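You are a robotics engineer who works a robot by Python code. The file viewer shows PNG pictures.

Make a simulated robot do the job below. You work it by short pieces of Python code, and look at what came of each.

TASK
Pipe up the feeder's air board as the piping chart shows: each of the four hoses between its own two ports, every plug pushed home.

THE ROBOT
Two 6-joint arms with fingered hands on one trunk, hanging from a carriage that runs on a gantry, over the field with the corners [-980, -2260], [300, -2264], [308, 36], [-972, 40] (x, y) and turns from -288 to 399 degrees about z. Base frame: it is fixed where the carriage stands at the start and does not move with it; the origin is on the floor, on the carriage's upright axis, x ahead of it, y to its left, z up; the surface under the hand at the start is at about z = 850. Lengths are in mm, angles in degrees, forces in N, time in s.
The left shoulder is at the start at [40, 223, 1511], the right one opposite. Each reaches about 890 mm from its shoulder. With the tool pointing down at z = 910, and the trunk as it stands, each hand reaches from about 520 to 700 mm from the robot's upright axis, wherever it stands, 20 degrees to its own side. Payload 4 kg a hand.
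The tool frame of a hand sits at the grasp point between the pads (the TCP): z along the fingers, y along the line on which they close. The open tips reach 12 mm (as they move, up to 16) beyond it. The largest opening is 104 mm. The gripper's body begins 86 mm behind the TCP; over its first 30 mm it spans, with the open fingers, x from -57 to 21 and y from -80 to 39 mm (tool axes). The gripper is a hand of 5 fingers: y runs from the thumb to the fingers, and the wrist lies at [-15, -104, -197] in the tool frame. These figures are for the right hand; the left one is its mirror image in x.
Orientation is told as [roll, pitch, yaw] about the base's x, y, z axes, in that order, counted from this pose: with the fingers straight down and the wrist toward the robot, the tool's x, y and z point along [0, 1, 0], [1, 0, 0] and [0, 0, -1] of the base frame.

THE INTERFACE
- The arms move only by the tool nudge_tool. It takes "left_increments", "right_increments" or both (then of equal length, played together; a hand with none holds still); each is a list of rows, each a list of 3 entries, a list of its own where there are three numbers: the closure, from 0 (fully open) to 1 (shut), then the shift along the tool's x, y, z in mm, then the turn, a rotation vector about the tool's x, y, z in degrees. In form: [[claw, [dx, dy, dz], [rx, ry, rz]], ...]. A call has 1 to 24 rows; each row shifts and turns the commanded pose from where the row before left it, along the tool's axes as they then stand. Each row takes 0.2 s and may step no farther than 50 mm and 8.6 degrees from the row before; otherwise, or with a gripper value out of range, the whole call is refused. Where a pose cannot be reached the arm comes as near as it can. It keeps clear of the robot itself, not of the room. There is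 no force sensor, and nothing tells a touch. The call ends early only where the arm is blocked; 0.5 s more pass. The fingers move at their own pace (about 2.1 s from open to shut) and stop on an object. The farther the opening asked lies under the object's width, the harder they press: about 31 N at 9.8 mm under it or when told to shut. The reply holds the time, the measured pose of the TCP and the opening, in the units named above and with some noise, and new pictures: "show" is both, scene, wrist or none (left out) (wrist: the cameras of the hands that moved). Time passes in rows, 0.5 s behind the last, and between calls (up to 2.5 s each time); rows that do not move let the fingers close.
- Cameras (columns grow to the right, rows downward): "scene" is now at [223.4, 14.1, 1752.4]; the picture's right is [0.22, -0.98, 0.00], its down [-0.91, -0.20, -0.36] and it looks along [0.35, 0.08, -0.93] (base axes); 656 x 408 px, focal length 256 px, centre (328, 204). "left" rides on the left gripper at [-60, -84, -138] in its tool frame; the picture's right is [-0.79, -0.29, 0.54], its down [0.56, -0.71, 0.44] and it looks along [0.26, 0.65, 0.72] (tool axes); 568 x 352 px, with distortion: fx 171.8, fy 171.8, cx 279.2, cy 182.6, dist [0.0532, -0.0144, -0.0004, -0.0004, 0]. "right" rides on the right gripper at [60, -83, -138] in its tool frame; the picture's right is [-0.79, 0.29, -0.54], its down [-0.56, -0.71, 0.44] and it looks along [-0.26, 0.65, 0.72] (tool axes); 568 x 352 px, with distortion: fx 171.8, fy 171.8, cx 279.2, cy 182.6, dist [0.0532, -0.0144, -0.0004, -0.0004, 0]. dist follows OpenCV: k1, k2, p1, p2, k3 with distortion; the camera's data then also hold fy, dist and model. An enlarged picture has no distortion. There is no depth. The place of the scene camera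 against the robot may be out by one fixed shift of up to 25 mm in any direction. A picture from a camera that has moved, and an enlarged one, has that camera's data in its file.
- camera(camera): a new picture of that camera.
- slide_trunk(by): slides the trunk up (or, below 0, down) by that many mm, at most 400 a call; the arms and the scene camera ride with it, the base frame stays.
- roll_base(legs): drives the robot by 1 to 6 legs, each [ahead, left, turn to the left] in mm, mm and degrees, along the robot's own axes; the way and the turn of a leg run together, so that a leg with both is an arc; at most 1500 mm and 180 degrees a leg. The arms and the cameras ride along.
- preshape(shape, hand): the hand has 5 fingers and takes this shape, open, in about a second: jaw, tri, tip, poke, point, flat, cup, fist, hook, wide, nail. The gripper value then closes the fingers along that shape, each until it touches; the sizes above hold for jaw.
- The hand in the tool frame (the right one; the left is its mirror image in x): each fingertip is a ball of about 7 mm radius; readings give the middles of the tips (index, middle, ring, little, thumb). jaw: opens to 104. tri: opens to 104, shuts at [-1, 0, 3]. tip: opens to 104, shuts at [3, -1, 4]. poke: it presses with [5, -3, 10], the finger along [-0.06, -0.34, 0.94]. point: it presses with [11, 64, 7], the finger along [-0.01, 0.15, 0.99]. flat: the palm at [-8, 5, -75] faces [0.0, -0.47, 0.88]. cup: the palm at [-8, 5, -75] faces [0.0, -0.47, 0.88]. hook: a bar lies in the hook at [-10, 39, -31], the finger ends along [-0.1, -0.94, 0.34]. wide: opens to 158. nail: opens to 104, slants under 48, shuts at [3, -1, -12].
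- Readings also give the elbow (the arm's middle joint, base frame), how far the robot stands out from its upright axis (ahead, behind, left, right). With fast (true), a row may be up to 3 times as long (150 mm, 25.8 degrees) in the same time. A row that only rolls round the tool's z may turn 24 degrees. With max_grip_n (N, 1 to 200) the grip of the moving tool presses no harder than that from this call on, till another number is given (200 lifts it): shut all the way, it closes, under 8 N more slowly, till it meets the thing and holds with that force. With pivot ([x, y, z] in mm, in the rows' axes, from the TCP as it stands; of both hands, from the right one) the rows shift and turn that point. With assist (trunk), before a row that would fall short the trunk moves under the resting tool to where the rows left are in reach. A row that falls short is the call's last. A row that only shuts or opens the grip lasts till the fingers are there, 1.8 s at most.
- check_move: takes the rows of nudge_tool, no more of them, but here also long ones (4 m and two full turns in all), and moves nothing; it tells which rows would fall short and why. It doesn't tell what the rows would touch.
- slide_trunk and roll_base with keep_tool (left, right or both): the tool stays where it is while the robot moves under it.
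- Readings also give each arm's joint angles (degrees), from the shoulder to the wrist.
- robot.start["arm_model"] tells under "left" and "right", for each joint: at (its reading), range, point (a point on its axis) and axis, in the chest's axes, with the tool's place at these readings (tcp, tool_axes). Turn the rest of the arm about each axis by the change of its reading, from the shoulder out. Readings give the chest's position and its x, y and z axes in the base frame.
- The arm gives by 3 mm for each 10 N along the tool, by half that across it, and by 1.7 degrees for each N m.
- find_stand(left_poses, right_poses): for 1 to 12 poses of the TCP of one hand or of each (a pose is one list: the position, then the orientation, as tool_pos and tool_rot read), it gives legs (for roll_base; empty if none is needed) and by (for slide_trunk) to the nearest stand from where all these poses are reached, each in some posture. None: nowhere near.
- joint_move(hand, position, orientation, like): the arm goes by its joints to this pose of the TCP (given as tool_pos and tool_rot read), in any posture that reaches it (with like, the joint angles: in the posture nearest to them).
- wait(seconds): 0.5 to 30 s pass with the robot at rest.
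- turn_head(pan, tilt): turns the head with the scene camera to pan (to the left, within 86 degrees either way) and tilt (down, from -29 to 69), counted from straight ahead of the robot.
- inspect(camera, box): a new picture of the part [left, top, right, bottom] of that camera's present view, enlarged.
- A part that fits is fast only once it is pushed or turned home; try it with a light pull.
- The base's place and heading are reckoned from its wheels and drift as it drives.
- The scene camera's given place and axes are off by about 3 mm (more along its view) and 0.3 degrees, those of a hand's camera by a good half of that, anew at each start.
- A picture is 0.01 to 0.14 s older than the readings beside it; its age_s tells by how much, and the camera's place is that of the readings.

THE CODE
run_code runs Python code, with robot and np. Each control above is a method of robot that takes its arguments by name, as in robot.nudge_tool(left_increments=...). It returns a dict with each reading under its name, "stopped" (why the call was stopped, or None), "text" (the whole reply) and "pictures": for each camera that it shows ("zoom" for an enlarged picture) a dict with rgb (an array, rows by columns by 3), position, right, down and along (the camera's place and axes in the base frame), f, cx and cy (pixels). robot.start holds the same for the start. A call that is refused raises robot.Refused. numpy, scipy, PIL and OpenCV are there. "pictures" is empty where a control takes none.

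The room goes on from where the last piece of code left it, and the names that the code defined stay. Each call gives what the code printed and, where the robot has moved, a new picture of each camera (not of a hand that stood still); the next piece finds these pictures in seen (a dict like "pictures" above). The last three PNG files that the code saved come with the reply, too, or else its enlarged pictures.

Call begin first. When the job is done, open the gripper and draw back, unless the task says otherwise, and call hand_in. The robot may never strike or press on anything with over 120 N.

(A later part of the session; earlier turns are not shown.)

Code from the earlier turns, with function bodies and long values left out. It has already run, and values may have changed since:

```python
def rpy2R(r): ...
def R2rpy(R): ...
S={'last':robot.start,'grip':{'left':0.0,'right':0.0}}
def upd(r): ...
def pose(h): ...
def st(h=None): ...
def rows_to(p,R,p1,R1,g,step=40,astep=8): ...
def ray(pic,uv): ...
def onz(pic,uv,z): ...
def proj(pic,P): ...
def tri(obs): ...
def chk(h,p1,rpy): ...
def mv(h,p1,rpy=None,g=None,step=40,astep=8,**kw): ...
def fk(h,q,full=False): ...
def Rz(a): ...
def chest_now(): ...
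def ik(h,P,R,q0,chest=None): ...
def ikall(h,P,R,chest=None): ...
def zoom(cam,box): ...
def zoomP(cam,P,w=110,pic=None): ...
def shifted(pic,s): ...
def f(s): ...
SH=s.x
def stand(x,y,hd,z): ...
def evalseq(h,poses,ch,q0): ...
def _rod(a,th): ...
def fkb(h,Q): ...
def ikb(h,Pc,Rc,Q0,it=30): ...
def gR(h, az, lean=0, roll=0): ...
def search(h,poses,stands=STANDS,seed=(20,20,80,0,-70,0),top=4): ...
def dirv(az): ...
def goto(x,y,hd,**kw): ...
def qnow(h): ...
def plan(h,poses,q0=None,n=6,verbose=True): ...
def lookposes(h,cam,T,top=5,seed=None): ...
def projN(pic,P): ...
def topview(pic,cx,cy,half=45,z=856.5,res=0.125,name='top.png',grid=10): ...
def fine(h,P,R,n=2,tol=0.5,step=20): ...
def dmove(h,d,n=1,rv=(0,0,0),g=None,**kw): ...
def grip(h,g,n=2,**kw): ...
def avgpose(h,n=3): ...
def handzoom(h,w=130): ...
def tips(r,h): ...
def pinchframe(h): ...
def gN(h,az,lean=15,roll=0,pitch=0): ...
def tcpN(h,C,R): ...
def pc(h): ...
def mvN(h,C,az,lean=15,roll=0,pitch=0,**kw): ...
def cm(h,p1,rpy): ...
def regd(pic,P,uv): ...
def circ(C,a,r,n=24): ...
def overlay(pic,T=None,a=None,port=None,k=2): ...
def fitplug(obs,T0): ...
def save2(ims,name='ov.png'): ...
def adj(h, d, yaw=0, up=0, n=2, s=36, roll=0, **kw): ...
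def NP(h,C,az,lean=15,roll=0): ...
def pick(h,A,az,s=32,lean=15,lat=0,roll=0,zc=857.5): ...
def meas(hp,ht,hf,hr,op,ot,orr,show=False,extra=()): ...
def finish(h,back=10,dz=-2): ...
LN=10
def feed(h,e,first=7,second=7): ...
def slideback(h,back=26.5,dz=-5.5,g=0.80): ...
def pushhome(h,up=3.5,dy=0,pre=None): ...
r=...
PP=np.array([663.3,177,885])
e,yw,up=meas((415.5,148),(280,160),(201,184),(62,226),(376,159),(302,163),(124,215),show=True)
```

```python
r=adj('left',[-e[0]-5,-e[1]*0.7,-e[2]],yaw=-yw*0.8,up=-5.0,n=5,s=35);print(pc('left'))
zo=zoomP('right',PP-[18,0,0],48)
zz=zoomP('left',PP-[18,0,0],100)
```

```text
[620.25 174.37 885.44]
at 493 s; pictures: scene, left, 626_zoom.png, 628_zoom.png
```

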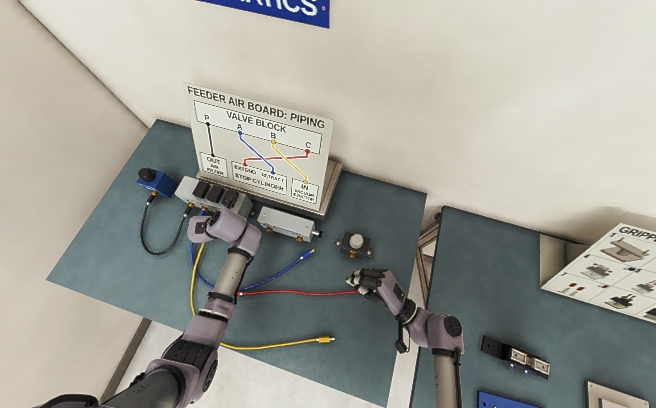

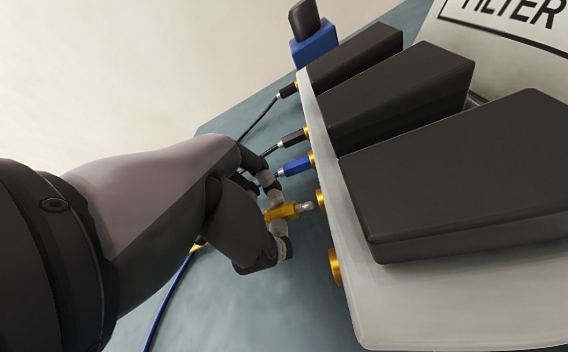

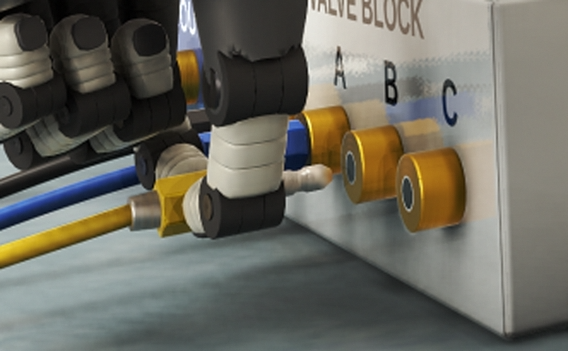

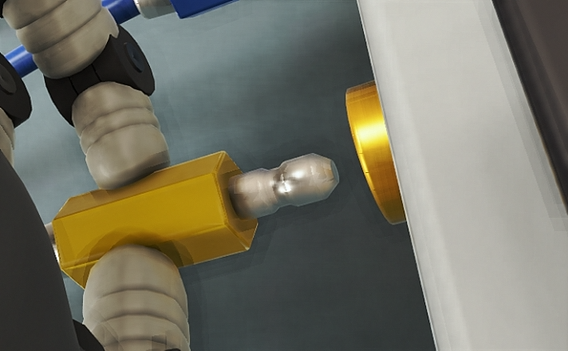

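```python
e,yw,up=meas((369.5,157),(333,172),(236,198),(72,244),(351,167),(331,176),(133,213))
r=dmove('left',[-e[0]-3.5,-e[1],-e[2]],n=2);print(pc('left'))
zo=zoomP('right',PP-[18,0,0],48)
zz=zoomP('left',PP-[18,0,0],100)
```

```text
tip [657.53 177.25 883.57] yaw -1.6 up 1.0 res [ 0.6 -0.2  0.3  0.3  0.1  0.1 -0.2 -0.3 -0.9 -0.1]
rel [-5.77  0.25 -1.43]
[623.05 173.75 888.43]
at 496 s; pictures: scene, 632_zoom.png, 634_zoom.png
```

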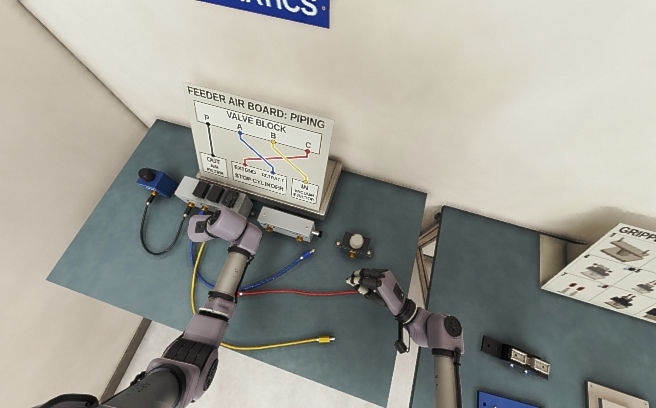

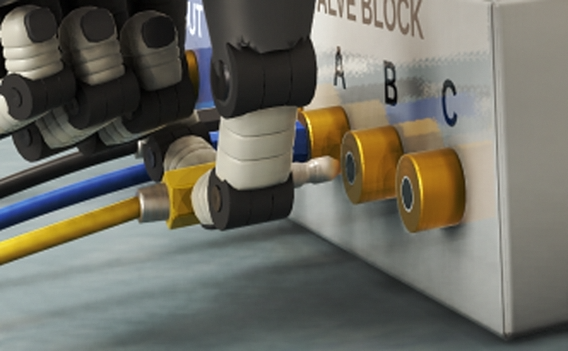

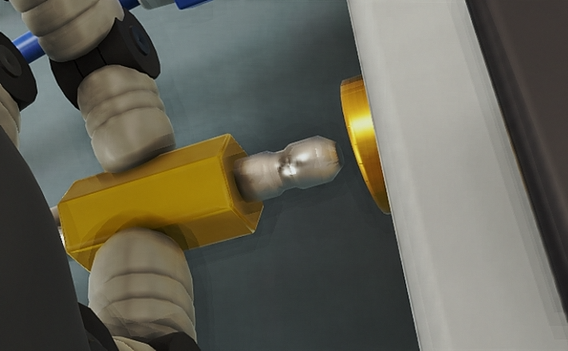

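```python
e,yw,up=meas((364.5,147.5),(338,155),(241,181),(77,227),(351,167),(337,166),(141,202))
if np.hypot(e[1],e[2])<2.5: zz,zo=feed('left',e*[1,0.7,0.7])
```

```text
tip [659.58 176.48 886.01] yaw -1.4 up 0.8 res [ 0.4 -0.4 -0.1  0.1 -0.5  0.   0.8  0.  -0.6  0.3]
rel [-3.72 -0.52  1.01]
z 875.1 open 8.1 idx [-6.5, 8.7, -11.9] mid [10.4, -2.8, -58.9] th [0.8, -14.6, -12.5] [631.17 173.78 887.54]
z 873.5 open 8.1 idx [-6.5, 8.7, -11.9] mid [10.4, -2.8, -58.9] th [-1.1, -13.5, -12.2] [635.42 173.57 885.92]
at 502 s; pictures: scene, left, 639_zoom.png, 642_zoom.png, 644_zoom.png
```

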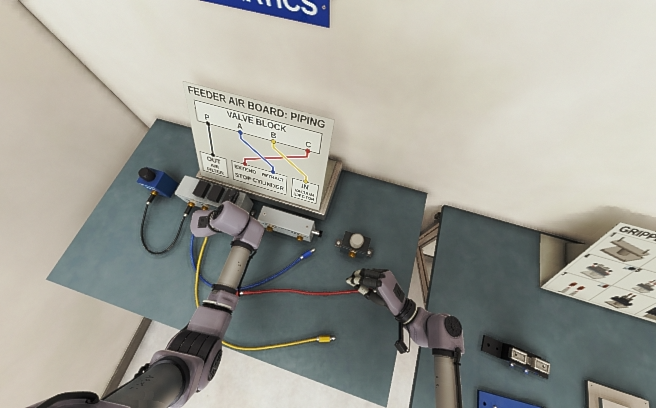

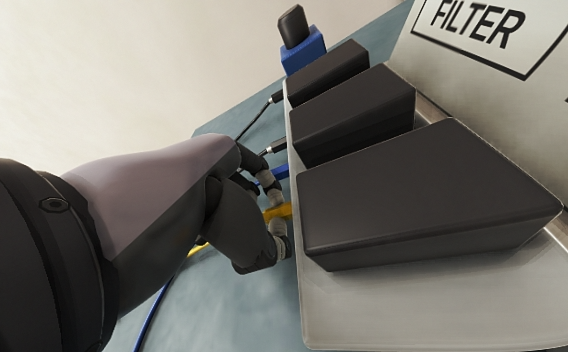

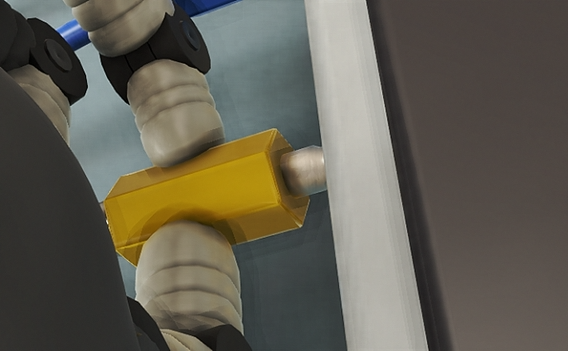

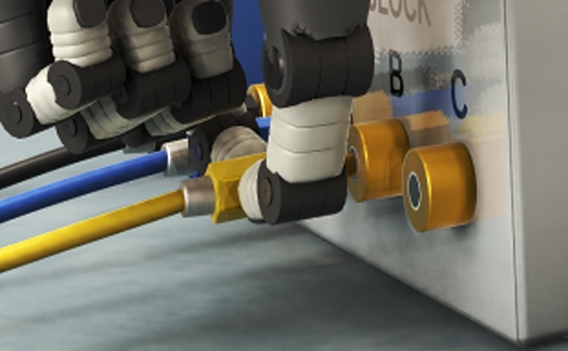

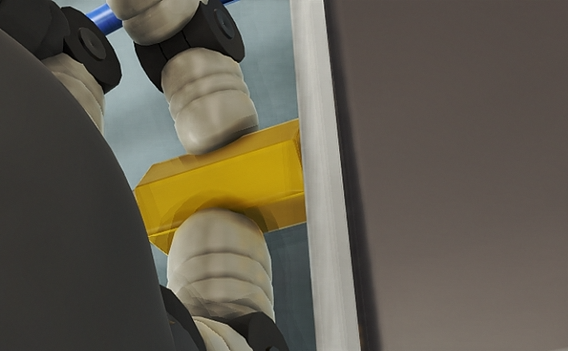

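```python
zz,zo=slideback('left',back=25.5,dz=-4.5)
```

```text
open 21.3 [[-7.2, 16.5, -12.1], [9.8, -3.7, -49.1]] [-0.9, -18.3, -12.3]
z 869.7 open 21.3 idx [-7.2, 16.5, -12.1] mid [9.9, -5.3, -47.2] th [0.0, -17.9, -13.1] [613.05 175.07 882.14]
at 508 s; pictures: scene, left, 649_zoom.png, 651_zoom.png
```

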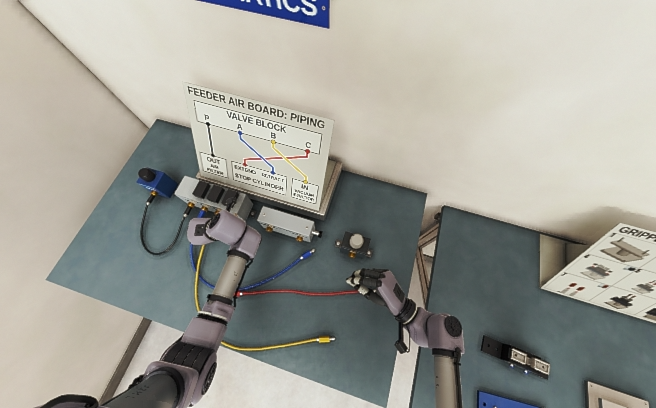

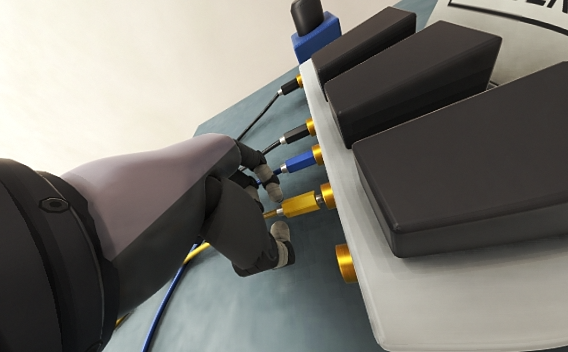

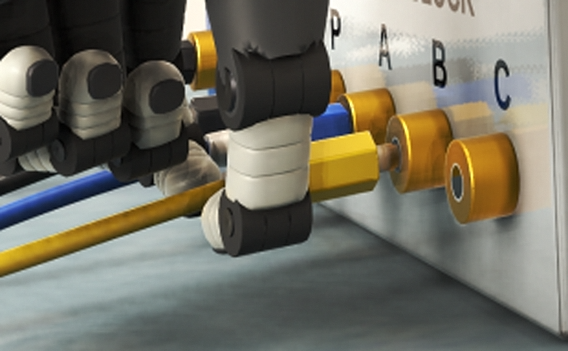

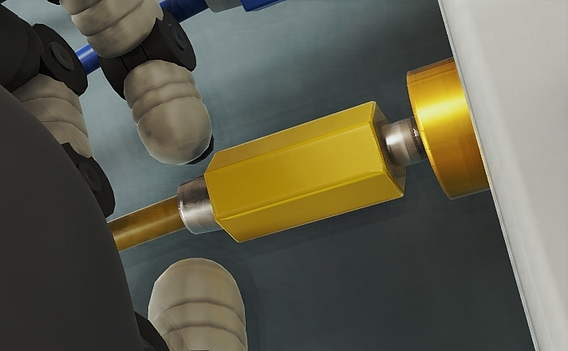

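```python
zz,zo=pushhome('left',up=2.5,pre=[-1,0,0.7])
```

```text
open 1.1 [[-5.7, 4.9, -10.9], [9.8, -4.0, -52.7]] [-0.7, -11.5, -13.1]
z 871.1 open 1.1 idx [-5.7, 4.9, -10.9] mid [9.8, -4.0, -52.7] th [-0.7, -11.5, -13.1] [614.34 174.99 883.55]
open 1.1 [[-6.5, 4.7, -11.7], [10.8, -2.9, -59.1]] [-0.7, -11.5, -13.1]
z 870.9 open 1.1 idx [-6.5, 4.7, -11.7] mid [10.8, -2.9, -59.1] th [-0.7, -11.5, -13.1] [613.44 174.49 883.35]
z 873.0 open 1.1 idx [-6.5, 4.7, -11.7] mid [10.8, -2.9, -59.1] th [-0.7, -11.5, -13.1] [616.99 174.26 885.43]
z 873.2 open 1.1 idx [-6.5, 4.7, -11.7] mid [10.8, -2.9, -59.1] th [-0.7, -11.5, -13.1] [622.14 174.6  885.62]
at 517 s; pictures: scene, left, 658_zoom.png, 662_zoom.png, 664_zoom.png
```

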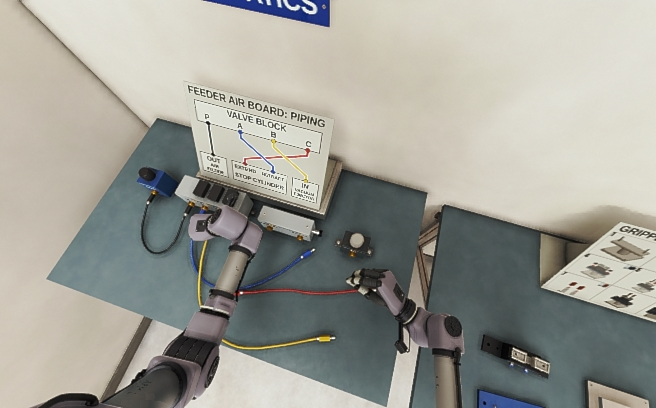

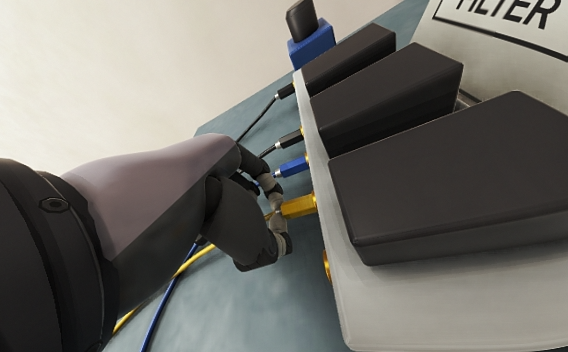

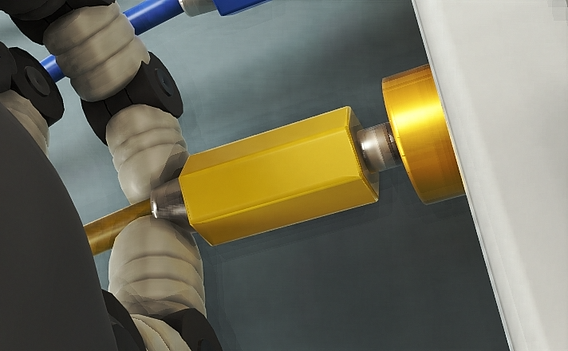

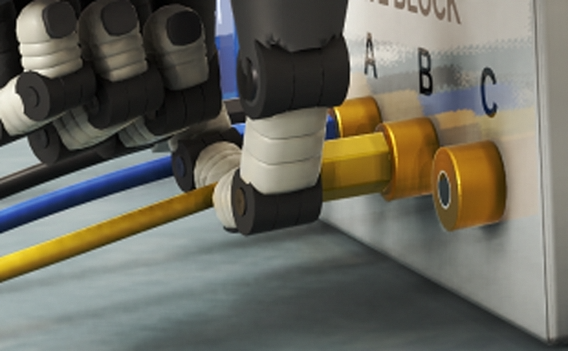

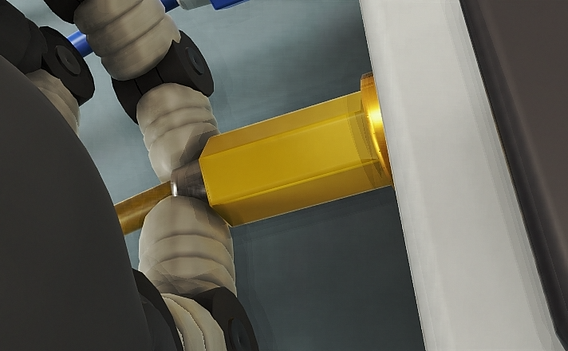

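```python
zz=finish('left',back=9)
r=mvN('left',[560,300,990],0,LN)
zs=zoomP('scene',[480,-60,857],210)
```

```text
z 871.9 open 1.1 idx [-6.5, 4.7, -11.7] mid [10.8, -2.9, -59.1] th [-0.7, -11.5, -13.1] [620.32 174.27 884.34]
open 0.5 [[-6.0, 5.1, -10.6], [10.4, -2.1, -59.0]] [-1.0, -12.3, -13.2]
z 873.7 open 0.4 idx [-6.0, 5.1, -10.6] mid [10.0, -2.9, -56.1] th [-1.4, -12.0, -12.8] [617.9  174.16 886.15]
open 25.5 [[-7.6, 18.9, -11.7], [10.0, -3.7, -46.8]] [-0.9, -21.0, -12.7]
z 918.7 open 25.5 idx [-7.6, 18.9, -11.7] mid [10.0, -3.7, -46.8] th [-0.9, -21.0, -12.7] [605.65 174.85 931.13]
at 527 s; pictures: scene, left, 670_zoom.png, 674_zoom.png, 677_zoom.png
```

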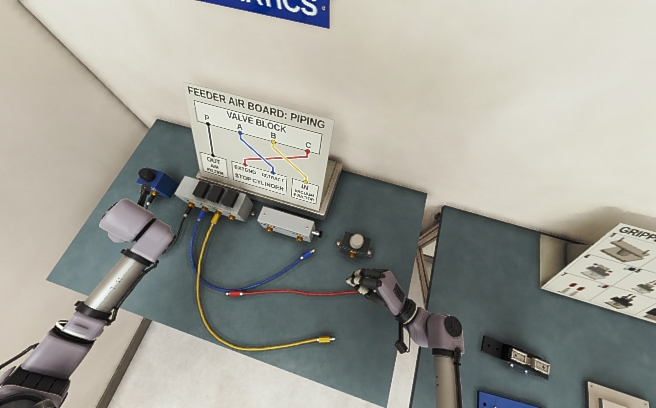

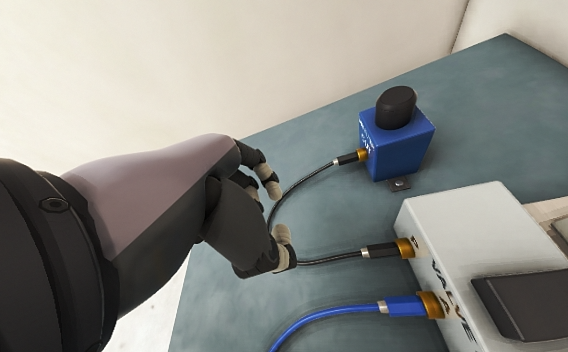

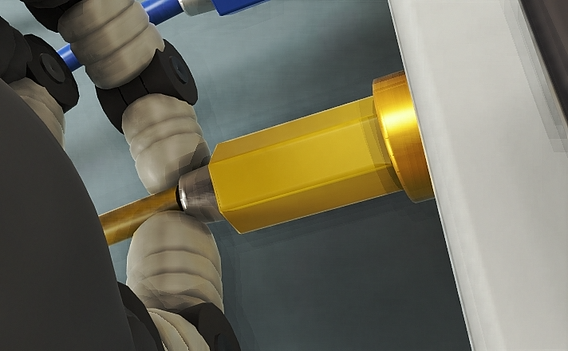

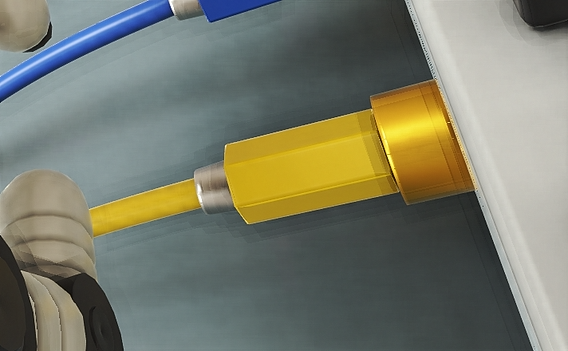

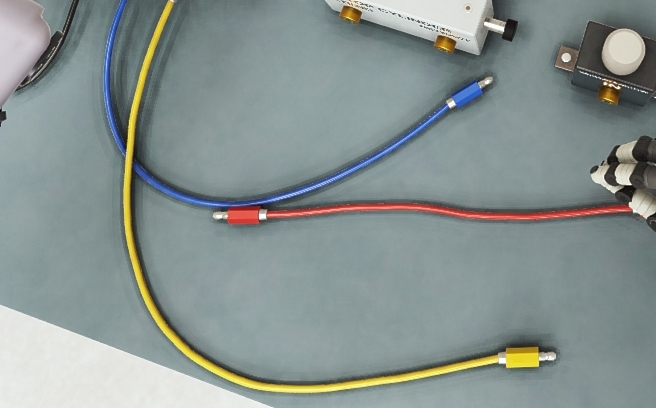

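```python
z_=shifted(zs,Rz(5)@SH)
for n,u in dict(redtip=(212,216),redfer=(266,214),red1=(330,210),red2=(360,208),blue1=(330,180),blue2=(360,164),bluetip=(492,78),bluefer=(449,105),yeltip=(556,356),yelfer=(499,359),EXT=(349,17)).items(): print(n,onz(z_,u,885 if n=='EXT' else 856))
ST=np.array([(x,y,hd,z) for x in (100,150,200,250,290) for y in (-400,-450,-500,-550) for hd in (-20,-10,0,10) for z in (1400,1450,1500)],float)
M,QS=search('left',[NP('left',[648,127,885],0,8,-8),NP('left',[570,50,900],45,10),NP('left',[570,50,858],45,10),NP('left',[540,0,930],-60,5),NP('left',[540,0,860],-130,5),NP('left',[490,-70,940],-75,5),NP('left',[490,-70,858],-75,5),NP('left',[610,-135,858],-40,10),NP('left',[648,-112,885],0,10),NP('left',[648,-7,885],0,10)],ST,top=8)
```

```text
redtip [440.56  55.49 856.  ]
redfer [458.22   5.57 856.  ]
red1 [480.6  -53.12 856.  ]
red2 [491.22 -80.65 856.  ]
blue1 [506.88 -42.09 856.  ]
blue2 [530.24 -64.9  856.  ]
bluetip [ 652.47 -163.99  856.  ]
bluefer [ 612.6  -130.52  856.  ]
yeltip [ 424.8  -303.12  856.  ]
yelfer [ 406.56 -253.42  856.  ]
EXT [663.18  -5.28 885.  ]
    [ 250. -500.    0. 1500.] 20.8 [[14, 23, 40, -26, -57, 118], [5, 21, 64, -5, -94, 148], [10, 19, 50, -8, -85, 149], [-32, 33, 98, -6, -43, 75], [-17, 42, 74, 85, -40, -60], [-44, 30, 108, -10, -36, 65], [-34, 21, 89, -13, -25, 60], [-13, 4, 80, -33, -49, 89], [2, 1, 70, -35, -77, 119], [4, 13, 65, -23, -72, 116]]
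    [ 250. -550.   10. 1450.] 20.1 [[28, 19, 32, -31, -54, 108], [19, 17, 57, -14, -95, 137], [22, 16, 44, -16, -85, 140], [-20, 35, 100, 8, -51, 55], [-2, 40, 72, 77, -56, -60], [-34, 37, 113, 8, -45, 49], [-27, 26, 97, 7, -36, 37], [-6, 3, 85, -26, -54, 71], [9, -1, 71, -37, -78, 107], [14, 11, 63, -26, -73, 104]]
    [ 290. -550.   10. 1500.] 19.7 [[27, 20, 22, -36, -45, 117], [14, 18, 54, -13, -87, 140], [20, 16, 37, -16, -76, 143], [-24, 32, 93, 4, -41, 56], [-3, 38, 62, 82, -53, -72], [-38, 33, 106, 4, -35, 48], [-28, 23, 88, 5, -25, 36], [-10, 4, 78, -29, -45, 78], [4, 0, 68, -38, -71, 112], [9, 11, 59, -27, -65, 109]]
    [ 200. -550.    0. 1450.] 19.5 [[28, 26, 26, -25, -53, 112], [16, 26, 56, -4, -96, 142], [21, 23, 42, -7, -85, 143], [-28, 44, 98, 7, -47, 74], [-9, 47, 70, 88, -47, -59], [-43, 47, 110, 0, -40, 73], [-32, 31, 94, 1, -33, 56], [-7, 10, 84, -22, -57, 81], [9, 7, 70, -28, -82, 113], [12, 19, 62, -18, -74, 110]]
    [ 250. -550.    0. 1500.] 18.9 [[23, 26, 21, -28, -45, 119], [9, 25, 55, -2, -89, 145], [16, 23, 38, -6, -77, 146], [-33, 40, 92, -1, -37, 77], [-11, 44, 61, 94, -45, -72], [-45, 39, 102, -8, -30, 74], [-34, 27, 84, -7, -21, 60], [-13, 10, 78, -26, -47, 88], [2, 7, 69, -29, -75, 118], [5, 18, 60, -18, -68, 115]]
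    [ 200. -450.    0. 1500.] 18.9 [[21, 17, 33, -33, -59, 121], [13, 14, 57, -12, -95, 149], [18, 13, 42, -14, -85, 152], [-22, 22, 97, -9, -51, 65], [-12, 34, 77, 68, -43, -49], [-33, 17, 109, -9, -46, 51], [-27, 12, 89, -15, -32, 52], [-5, -3, 72, -40, -51, 90], [10, -4, 60, -41, -76, 122], [12, 7, 57, -30, -72, 118]]
    [ 290. -550.   10. 1450.] 17.4 [[18, 22, 47, -26, -59, 106], [10, 20, 68, -10, -98, 137], [13, 18, 56, -12, -89, 139], [-29, 40, 104, 6, -46, 63], [-11, 44, 77, 82, -51, -60], [-44, 43, 115, 2, -38, 60], [-34, 28, 99, 4, -32, 43], [-13, 4, 90, -25, -54, 72], [2, 0, 80, -36, -79, 106], [6, 12, 73, -23, -75, 104]]
    [ 150. -450.  -10. 1500.] 17.2 [[22, 24, 25, -26, -56, 125], [12, 22, 55, -1, -95, 154], [18, 20, 37, -5, -83, 155], [-27, 31, 95, -8, -50, 81], [-17, 40, 74, 78, -35, -47], [-37, 25, 107, -12, -45, 69], [-29, 18, 87, -18, -32, 69], [-5, 5, 71, -33, -54, 97], [12, 4, 58, -31, -79, 127], [11, 15, 55, -21, -73, 123]]
at 527 s; pictures: none, as the robot has not moved
```

```python
r=dmove('right',[0,0,35],n=2)
r=upd(robot.slide_trunk(by=30))
r=goto(245,-490,0)
m=plan('left',[NP('left',[540,30,980],-30,8),NP('left',[484,-55,905],-69,5),NP('left',[484,-62,858],-69,5),NP('left',[495,-55,940],-80,5),NP('left',[520,-10,930],-125,5),NP('left',[520,-10,866],-125,5)])
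r=mvN('left',[540,30,980],-30,8);r=mvN('left',[484,-55,905],-69,5,step=25,g=0.82);print(pc('left'))
zz=zoomP('left',[490,-65,854],150)
topview(zz,495,-65,half=45,z=853.3)
```

```text
left [571.4, 76.6, 1006.5] [-9.8, 2.4, 100.6] open 25.5 J [-20.4, 43.3, 0.0, 106.3, 5.2, -88.3, 118.5] elb [229.1, -38.0, 1235.7]
right [540.1, -522.7, 1039.5] [58.0, -46.1, 18.9] open 0.0 J [-24.7, 6.0, 0.0, 107.8, 108.6, -61.9, -66.1] elb [173.5, -753.3, 1156.0]
base [248.4, -494.7, -0.2] chest [247.8, -495.8, 1479.7] t 533.0
  plan [538.52  32.34 967.13] [-34.  41. 110.  -3. -69. 105.] margin 30.1 elbow [ 169.  -47. 1247.] wrist [ 475.  -52. 1164.]
  plan [484.08 -51.62 892.28] [-42.  28. 104. -14. -37.  72.] margin 23.9 elbow [ 106. -113. 1234.] wrist [ 385.  -86. 1090.]
  plan [484.08 -58.62 845.28] [-37.  22.  93. -17. -30.  69.] margin 24.8 elbow [ 121. -147. 1205.] wrist [ 385.  -93. 1043.]
  plan [495.73 -51.7  927.28] [-46.  37. 110.  -6. -35.  65.] margin 19.8 elbow [ 110.  -66. 1267.] wrist [ 392.  -67. 1125.]
  plan [522.84  -8.18 917.28] [-40.  58. 101.  74. -23. -24.] margin 19.5 elbow [ 194.   20. 1322.] wrist [ 439.   54. 1115.]
  plan [522.84  -8.18 853.28] [-28.  45.  88.  77. -31. -42.] margin 28.2 elbow [ 200.  -29. 1251.] wrist [ 439.   54. 1051.]
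[484.85 -54.1  905.91]
at 537 s; pictures: scene, right, left, top.png
```

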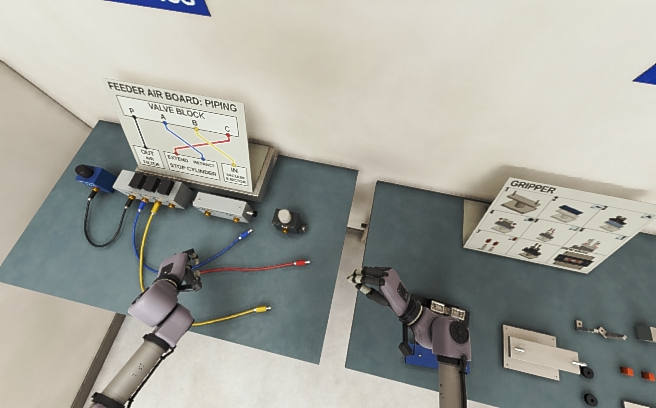

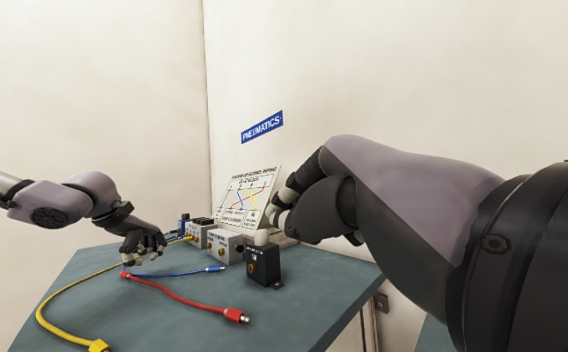

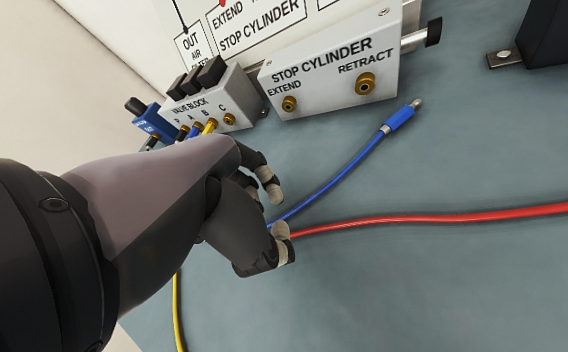

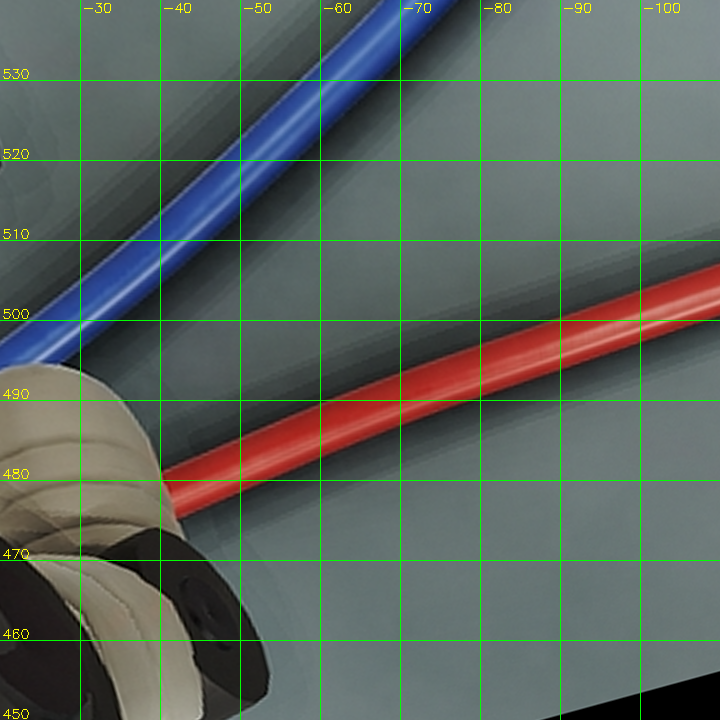

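```python
r=mvN('left',[487,-62,866],-69,5,step=12)
r=dmove('left',np.array([487,-62,857.0])-pc('left'),n=3);print(pc('left'))
zz1=zoomP('left',pc('left'),130)
r=grip('left',1.0,n=3,max_grip_n=5);print(tips(r,'left'),pc('left'))
r=dmove('left',[0,0,24],n=3);print(tips(r,'left'))
zz=zoomP('left',pc('left'),130)
zo=zoomP('right',[480,-40,870],70)
```

```text
[487.59 -60.84 859.03]
open 0.6 [[-7.8, 8.6, -11.8], [10.7, -4.2, -49.9]] [-0.5, -5.7, -13.3]
z 847.1 open 0.6 idx [-7.8, 8.6, -11.8] mid [10.7, -4.2, -49.9] th [-0.5, -5.7, -13.3] [487.66 -61.13 859.83]
z 868.2 open 0.0 idx [-7.8, 8.6, -11.8] mid [9.3, -2.9, -56.9] th [-1.6, -6.2, -13.9]
at 545 s; pictures: scene, left, 690_zoom.png, 694_zoom.png, 696_zoom.png
```

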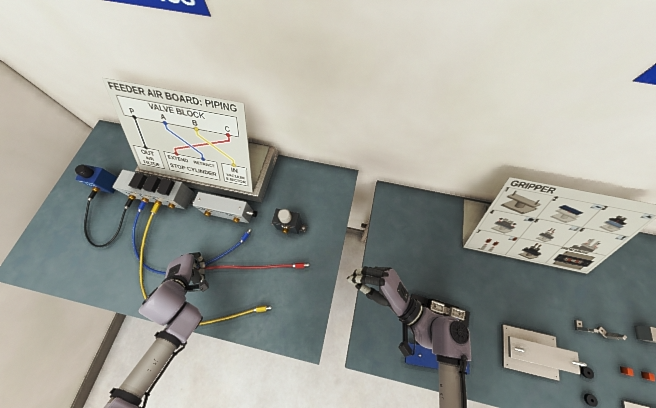

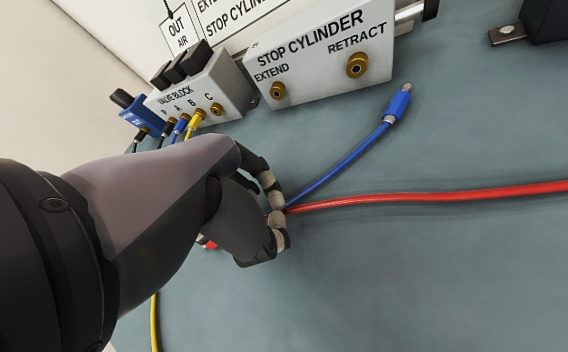

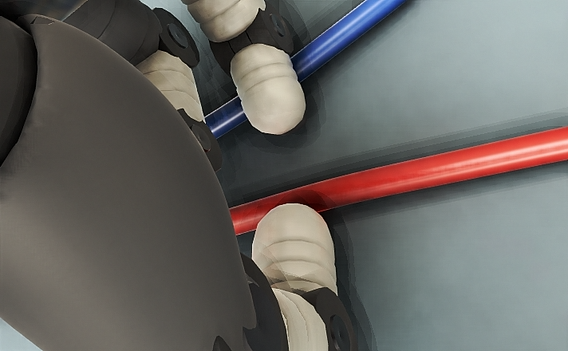

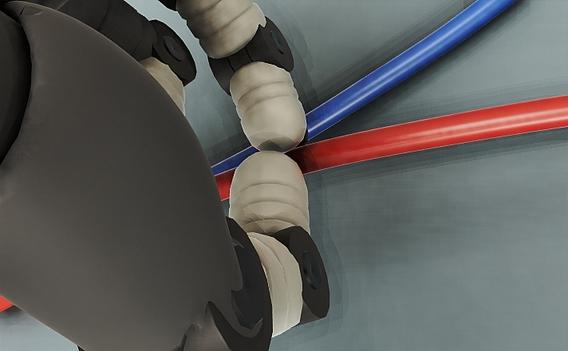

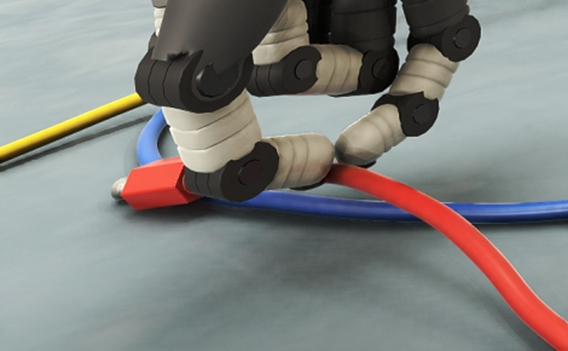

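```python
r=dmove('left',[0,0,28],n=5);print(tips(r,'left'),pc('left'))
zo=zoomP('right',[470,-10,880],80)
```

```text
z 896.2 open 0.0 idx [-7.8, 8.6, -11.8] mid [9.3, -2.9, -56.9] th [-1.6, -6.2, -13.9] [487.05 -60.93 908.93]
at 549 s; pictures: scene, left, 700_zoom.png
```

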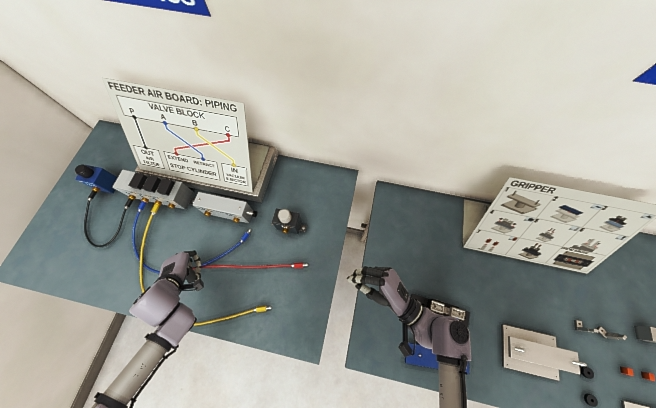

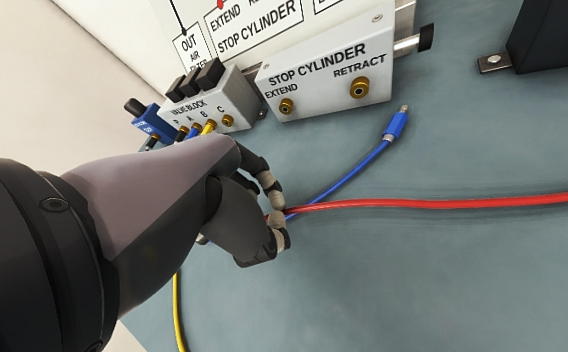

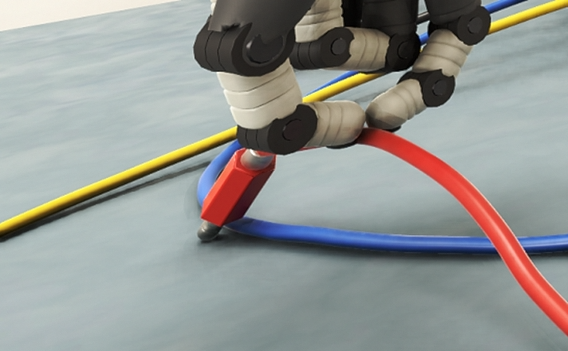

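```python
r=dmove('left',[0,0,28],n=5)
r=mvN('left',[570,-15,937],-100,5,step=8,astep=3);print(tips(r,'left'),pc('left'))
r=upd(robot.wait(seconds=1.5))
zo=zoomP('right',[580,40,890],80)
```

```text
z 924.7 open 0.0 idx [-7.8, 8.6, -11.8] mid [9.3, -2.9, -56.9] th [-1.6, -6.2, -13.9] [570.19 -13.41 937.43]
at 558 s; pictures: scene, left, 706_zoom.png
```

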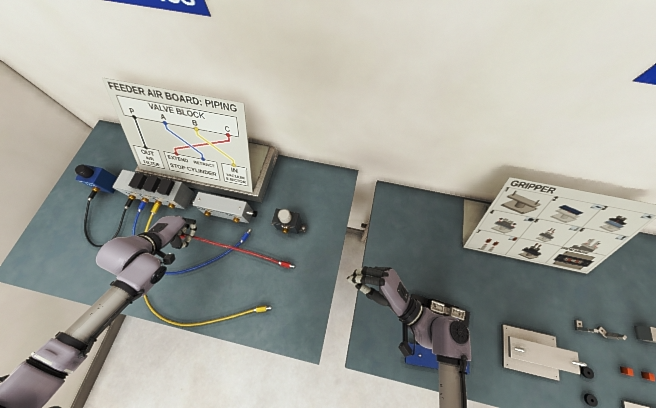

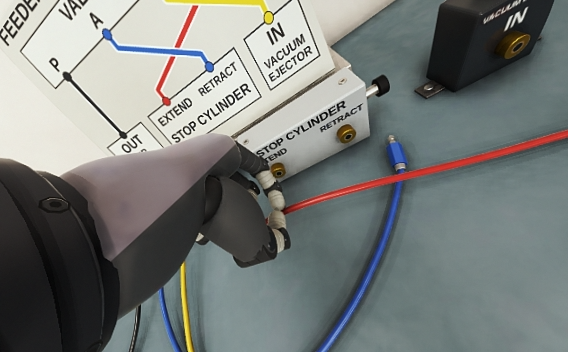

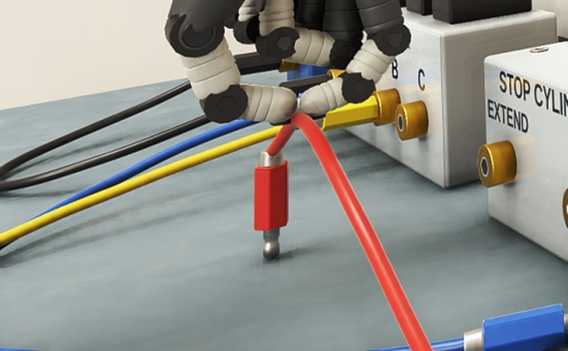

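```python
r=dmove('left',[-3,0,-8],n=2)
r=dmove('left',[-20,-5,-10],n=4)
r=dmove('left',[-18,-7,-20],n=4)
zo1=zoomP('right',[560,40,880],80)
r=dmove('left',[-10,-5,-29],n=6);print(pc('left'))
r=grip('left',0.75,n=2,max_grip_n=200)
r=dmove('left',[0,0,50],n=3)
zo=zoomP('right',[560,40,880],80)
r=mvN('left',[540,20,960],-20,8)
```

```text
[519.7  -29.46 870.12]
open 24.4 [[-7.9, 19.5, -11.5], [9.8, -3.7, -47.1]] [-0.5, -21.0, -12.8]
at 570 s; pictures: scene, left, 712_zoom.png, 717_zoom.png
```

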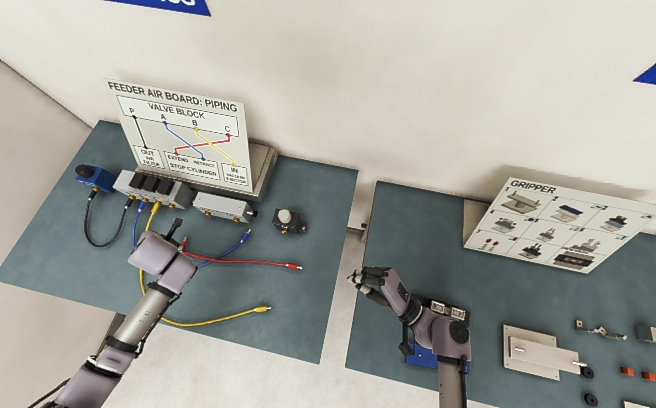

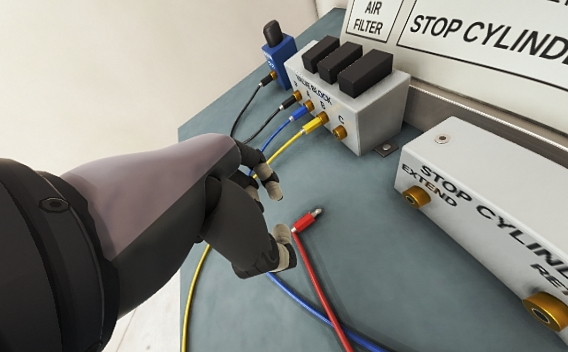

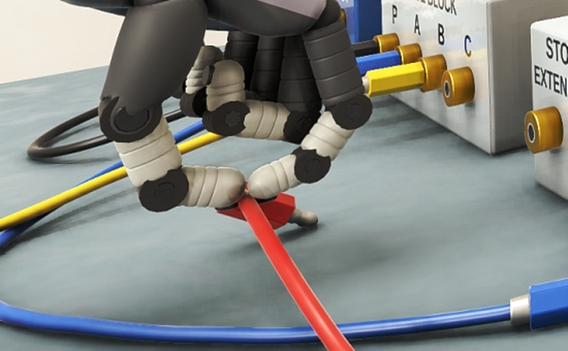

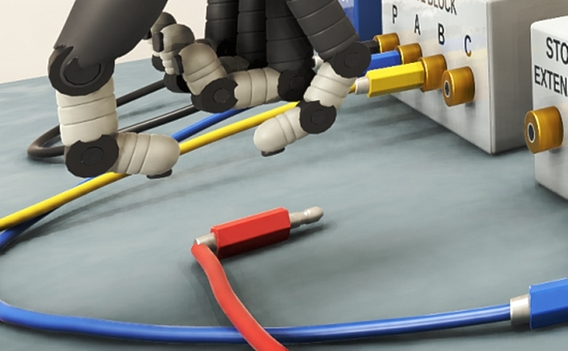

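```python
pic=seen['left'];A=onz(pic,(321,210),856.7);B=onz(pic,(293,231),856.7);d=A-B;az=np.degrees(np.arctan2(d[1],d[0]));print(A,B,az)
C=A-32*dirv(az)
m=plan('left',[NP('left',[C[0]-5,C[1],902],az,12),NP('left',[C[0],C[1],858],az,12),NP('left',[C[0],C[1],915],az,12),NP('left',[480,200,920],10,12),NP('left',[590,127,910],0,12,-8),NP('left',[645,127,885],0,8,-8)])
r=mvN('left',[C[0]-6,C[1]-2,902],az,12,step=25)
zz=zoomP('left',C+8*dirv(az),130)
topview(zz,C[0],C[1],half=45)
```

```text
[575.72  50.02 856.7 ] [524.57  45.29 856.7 ] 5.2846819739171
  plan [537.2   48.21 888.99] [-17.  25.  89. -11. -77. 125.] margin 37.6 elbow [ 225. -125. 1174.] wrist [ 520.  -58. 1085.]
  plan [542.2   48.21 844.99] [-13.  22.  77. -15. -70. 125.] margin 38.9 elbow [ 247. -146. 1161.] wrist [ 525.  -58. 1041.]
  plan [542.2   48.21 901.99] [-17.  26.  91. -10. -80. 124.] margin 35.3 elbow [ 226. -120. 1176.] wrist [ 525.  -58. 1098.]
  plan [478.25 201.   906.99] [-25.  46.  78.  11. -64. 130.] margin 37.2 elbow [ 215.  -24. 1252.] wrist [ 470.   93. 1103.]
  plan [588.45 130.08 897.3 ] [ -7.  29.  72. -16. -67. 120.] margin 43.7 elbow [ 282. -106. 1177.] wrist [ 562.   -1. 1077.]
  plan [642.55 130.07 872.44] [ 10.  24.  50. -23. -63. 115.] margin 46.6 elbow [ 372. -135. 1174.] wrist [ 629.   -1. 1053.]
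at 574 s; pictures: scene, left, top.png
```

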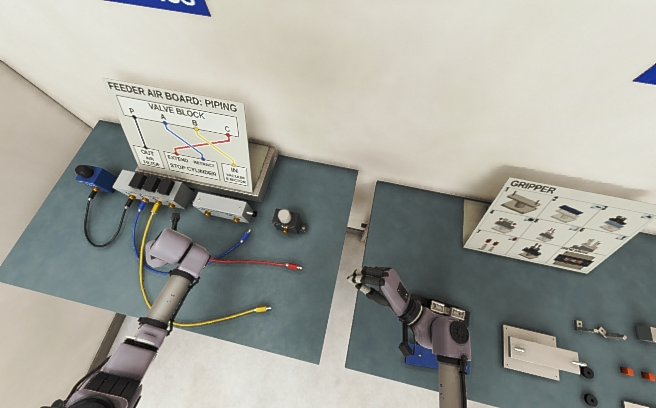

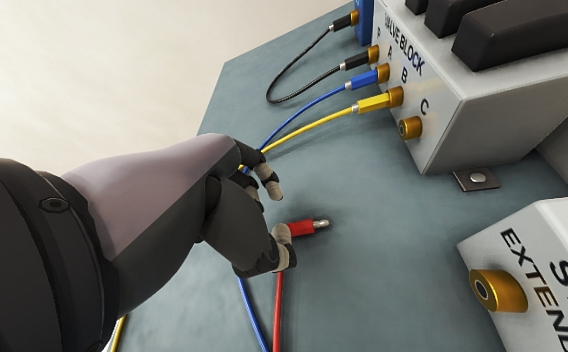

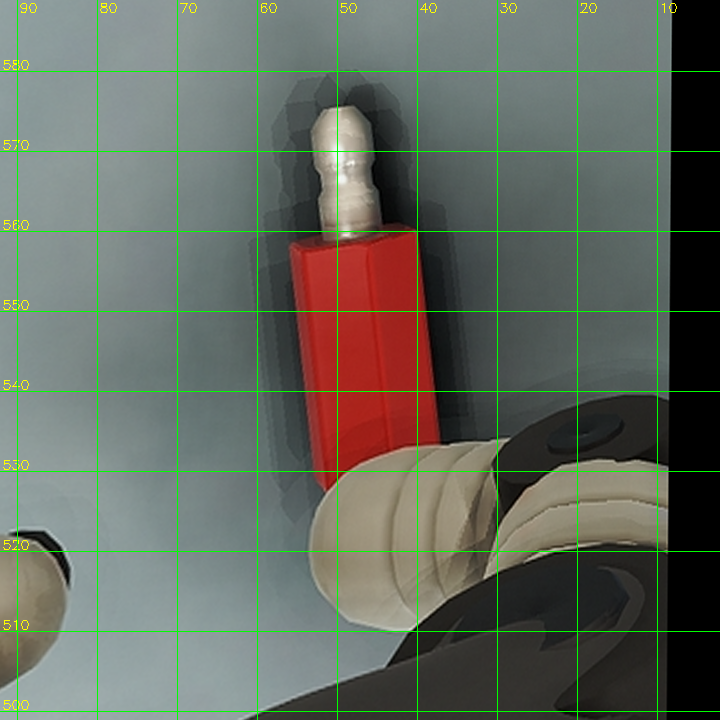

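```python
A=np.array([575.5,49.7,856.7]);az=6
zz=pick('left',A,az,s=32.5,lean=12,lat=1.0)
if 5<S['last']['left_opening']<11:
    r=grip('left',1.0,n=2,max_grip_n=16)
    r=mvN('left',[530,70,915],6,12,step=12)
    r=mvN('left',[480,190,918],6,12,step=12);print(tips(r,'left'))
```

```text
[542.44  49.34 866.2 ]
[542.25  46.51 857.3 ]
open 12.0 [[-7.1, 9.8, -12.1], [10.1, -4.1, -55.3]] [-0.3, -15.5, -12.4]
z 843.4 open 12.0 idx [-7.1, 9.8, -12.1] mid [10.1, -4.1, -55.3] th [-0.3, -15.5, -12.4] [542.55  46.91 856.4 ]
z 867.3 open 10.3 idx [-7.1, 9.8, -12.1] mid [9.7, -4.1, -55.0] th [-0.2, -14.7, -13.6]
open 9.0 [[-7.5, 9.5, -10.9], [10.5, -2.9, -56.2]] [-0.2, -13.4, -13.2]
z 867.5 open 9.0 idx [-7.5, 9.5, -10.9] mid [10.5, -2.9, -56.2] th [-0.2, -13.4, -13.2]
open 8.4 [[-7.5, 9.5, -10.9], [9.5, -1.8, -57.8]] [-0.2, -13.4, -13.2]
z 905.3 open 8.4 idx [-7.5, 9.5, -10.9] mid [9.8, -1.7, -59.2] th [-0.2, -13.4, -13.2]
at 588 s; pictures: scene, left, 728_zoom.png, 733_zoom.png
```

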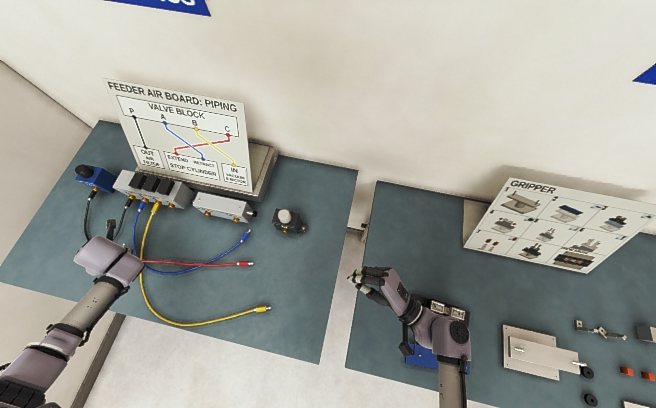

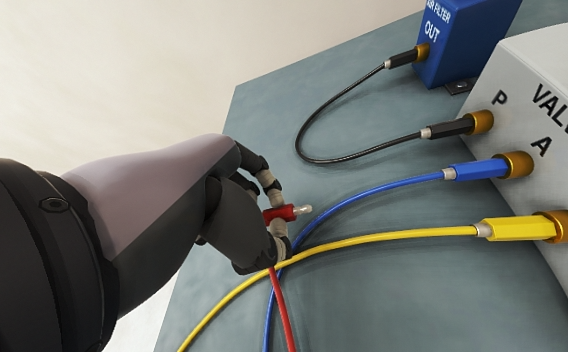

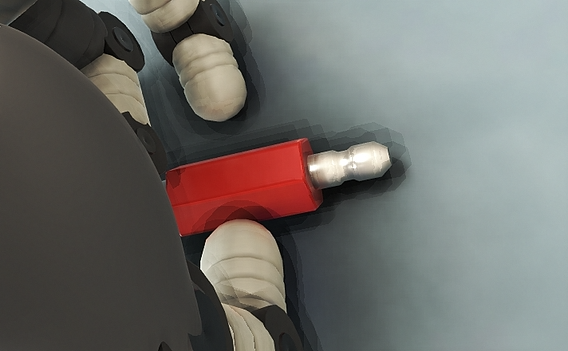

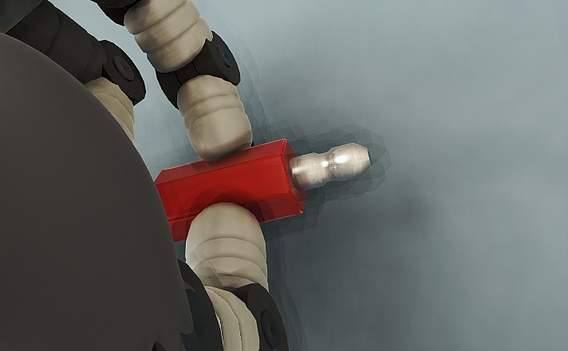

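```python
z=zoom('left',[225,230,345,305])
zo=zoomP('right',[470,130,885],70)
```

```text
at 590 s; pictures: 738_zoom.png, 740_zoom.png
```

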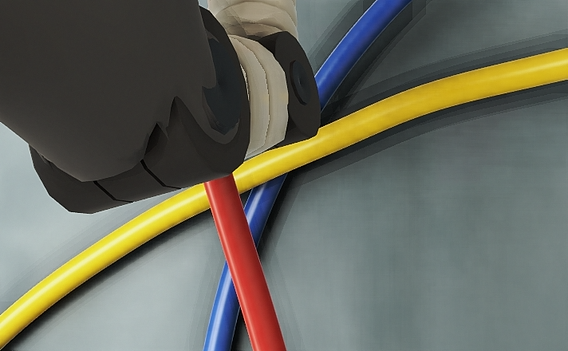

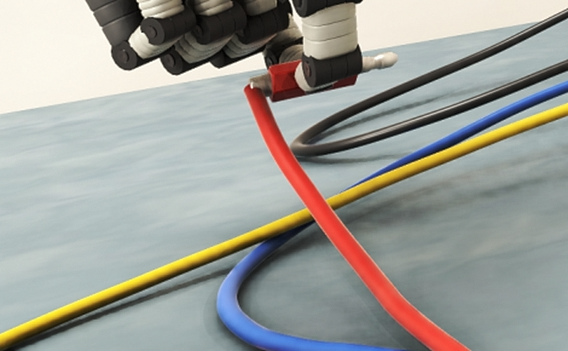

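```python
r=mvN('left',[590,175,918],0,12,step=12)
r=mvN('left',[600,127,912],0,12,-8,step=10,astep=4)
r=mvN('left',[605,126,887],0,12,-8,step=10,astep=4);print(tips(r,'left'),pc('left'))
if cm('right',[570,-420,975],[58,-46,24]): r=mv('right',[570,-420,975],[58,-46,24],step=20)
PP=np.array([663.3,126.6,885])
zo=zoomP('right',PP-[35,0,0],55)
zz=zoomP('left',PP-[28,0,0],120)
```

```text
z 873.2 open 8.6 idx [-7.5, 9.5, -10.9] mid [9.8, -1.7, -59.2] th [-1.0, -14.1, -12.1] [605.15 124.71 885.92]
every row is in reach
at 600 s; pictures: scene, right, left, 747_zoom.png, 749_zoom.png
```

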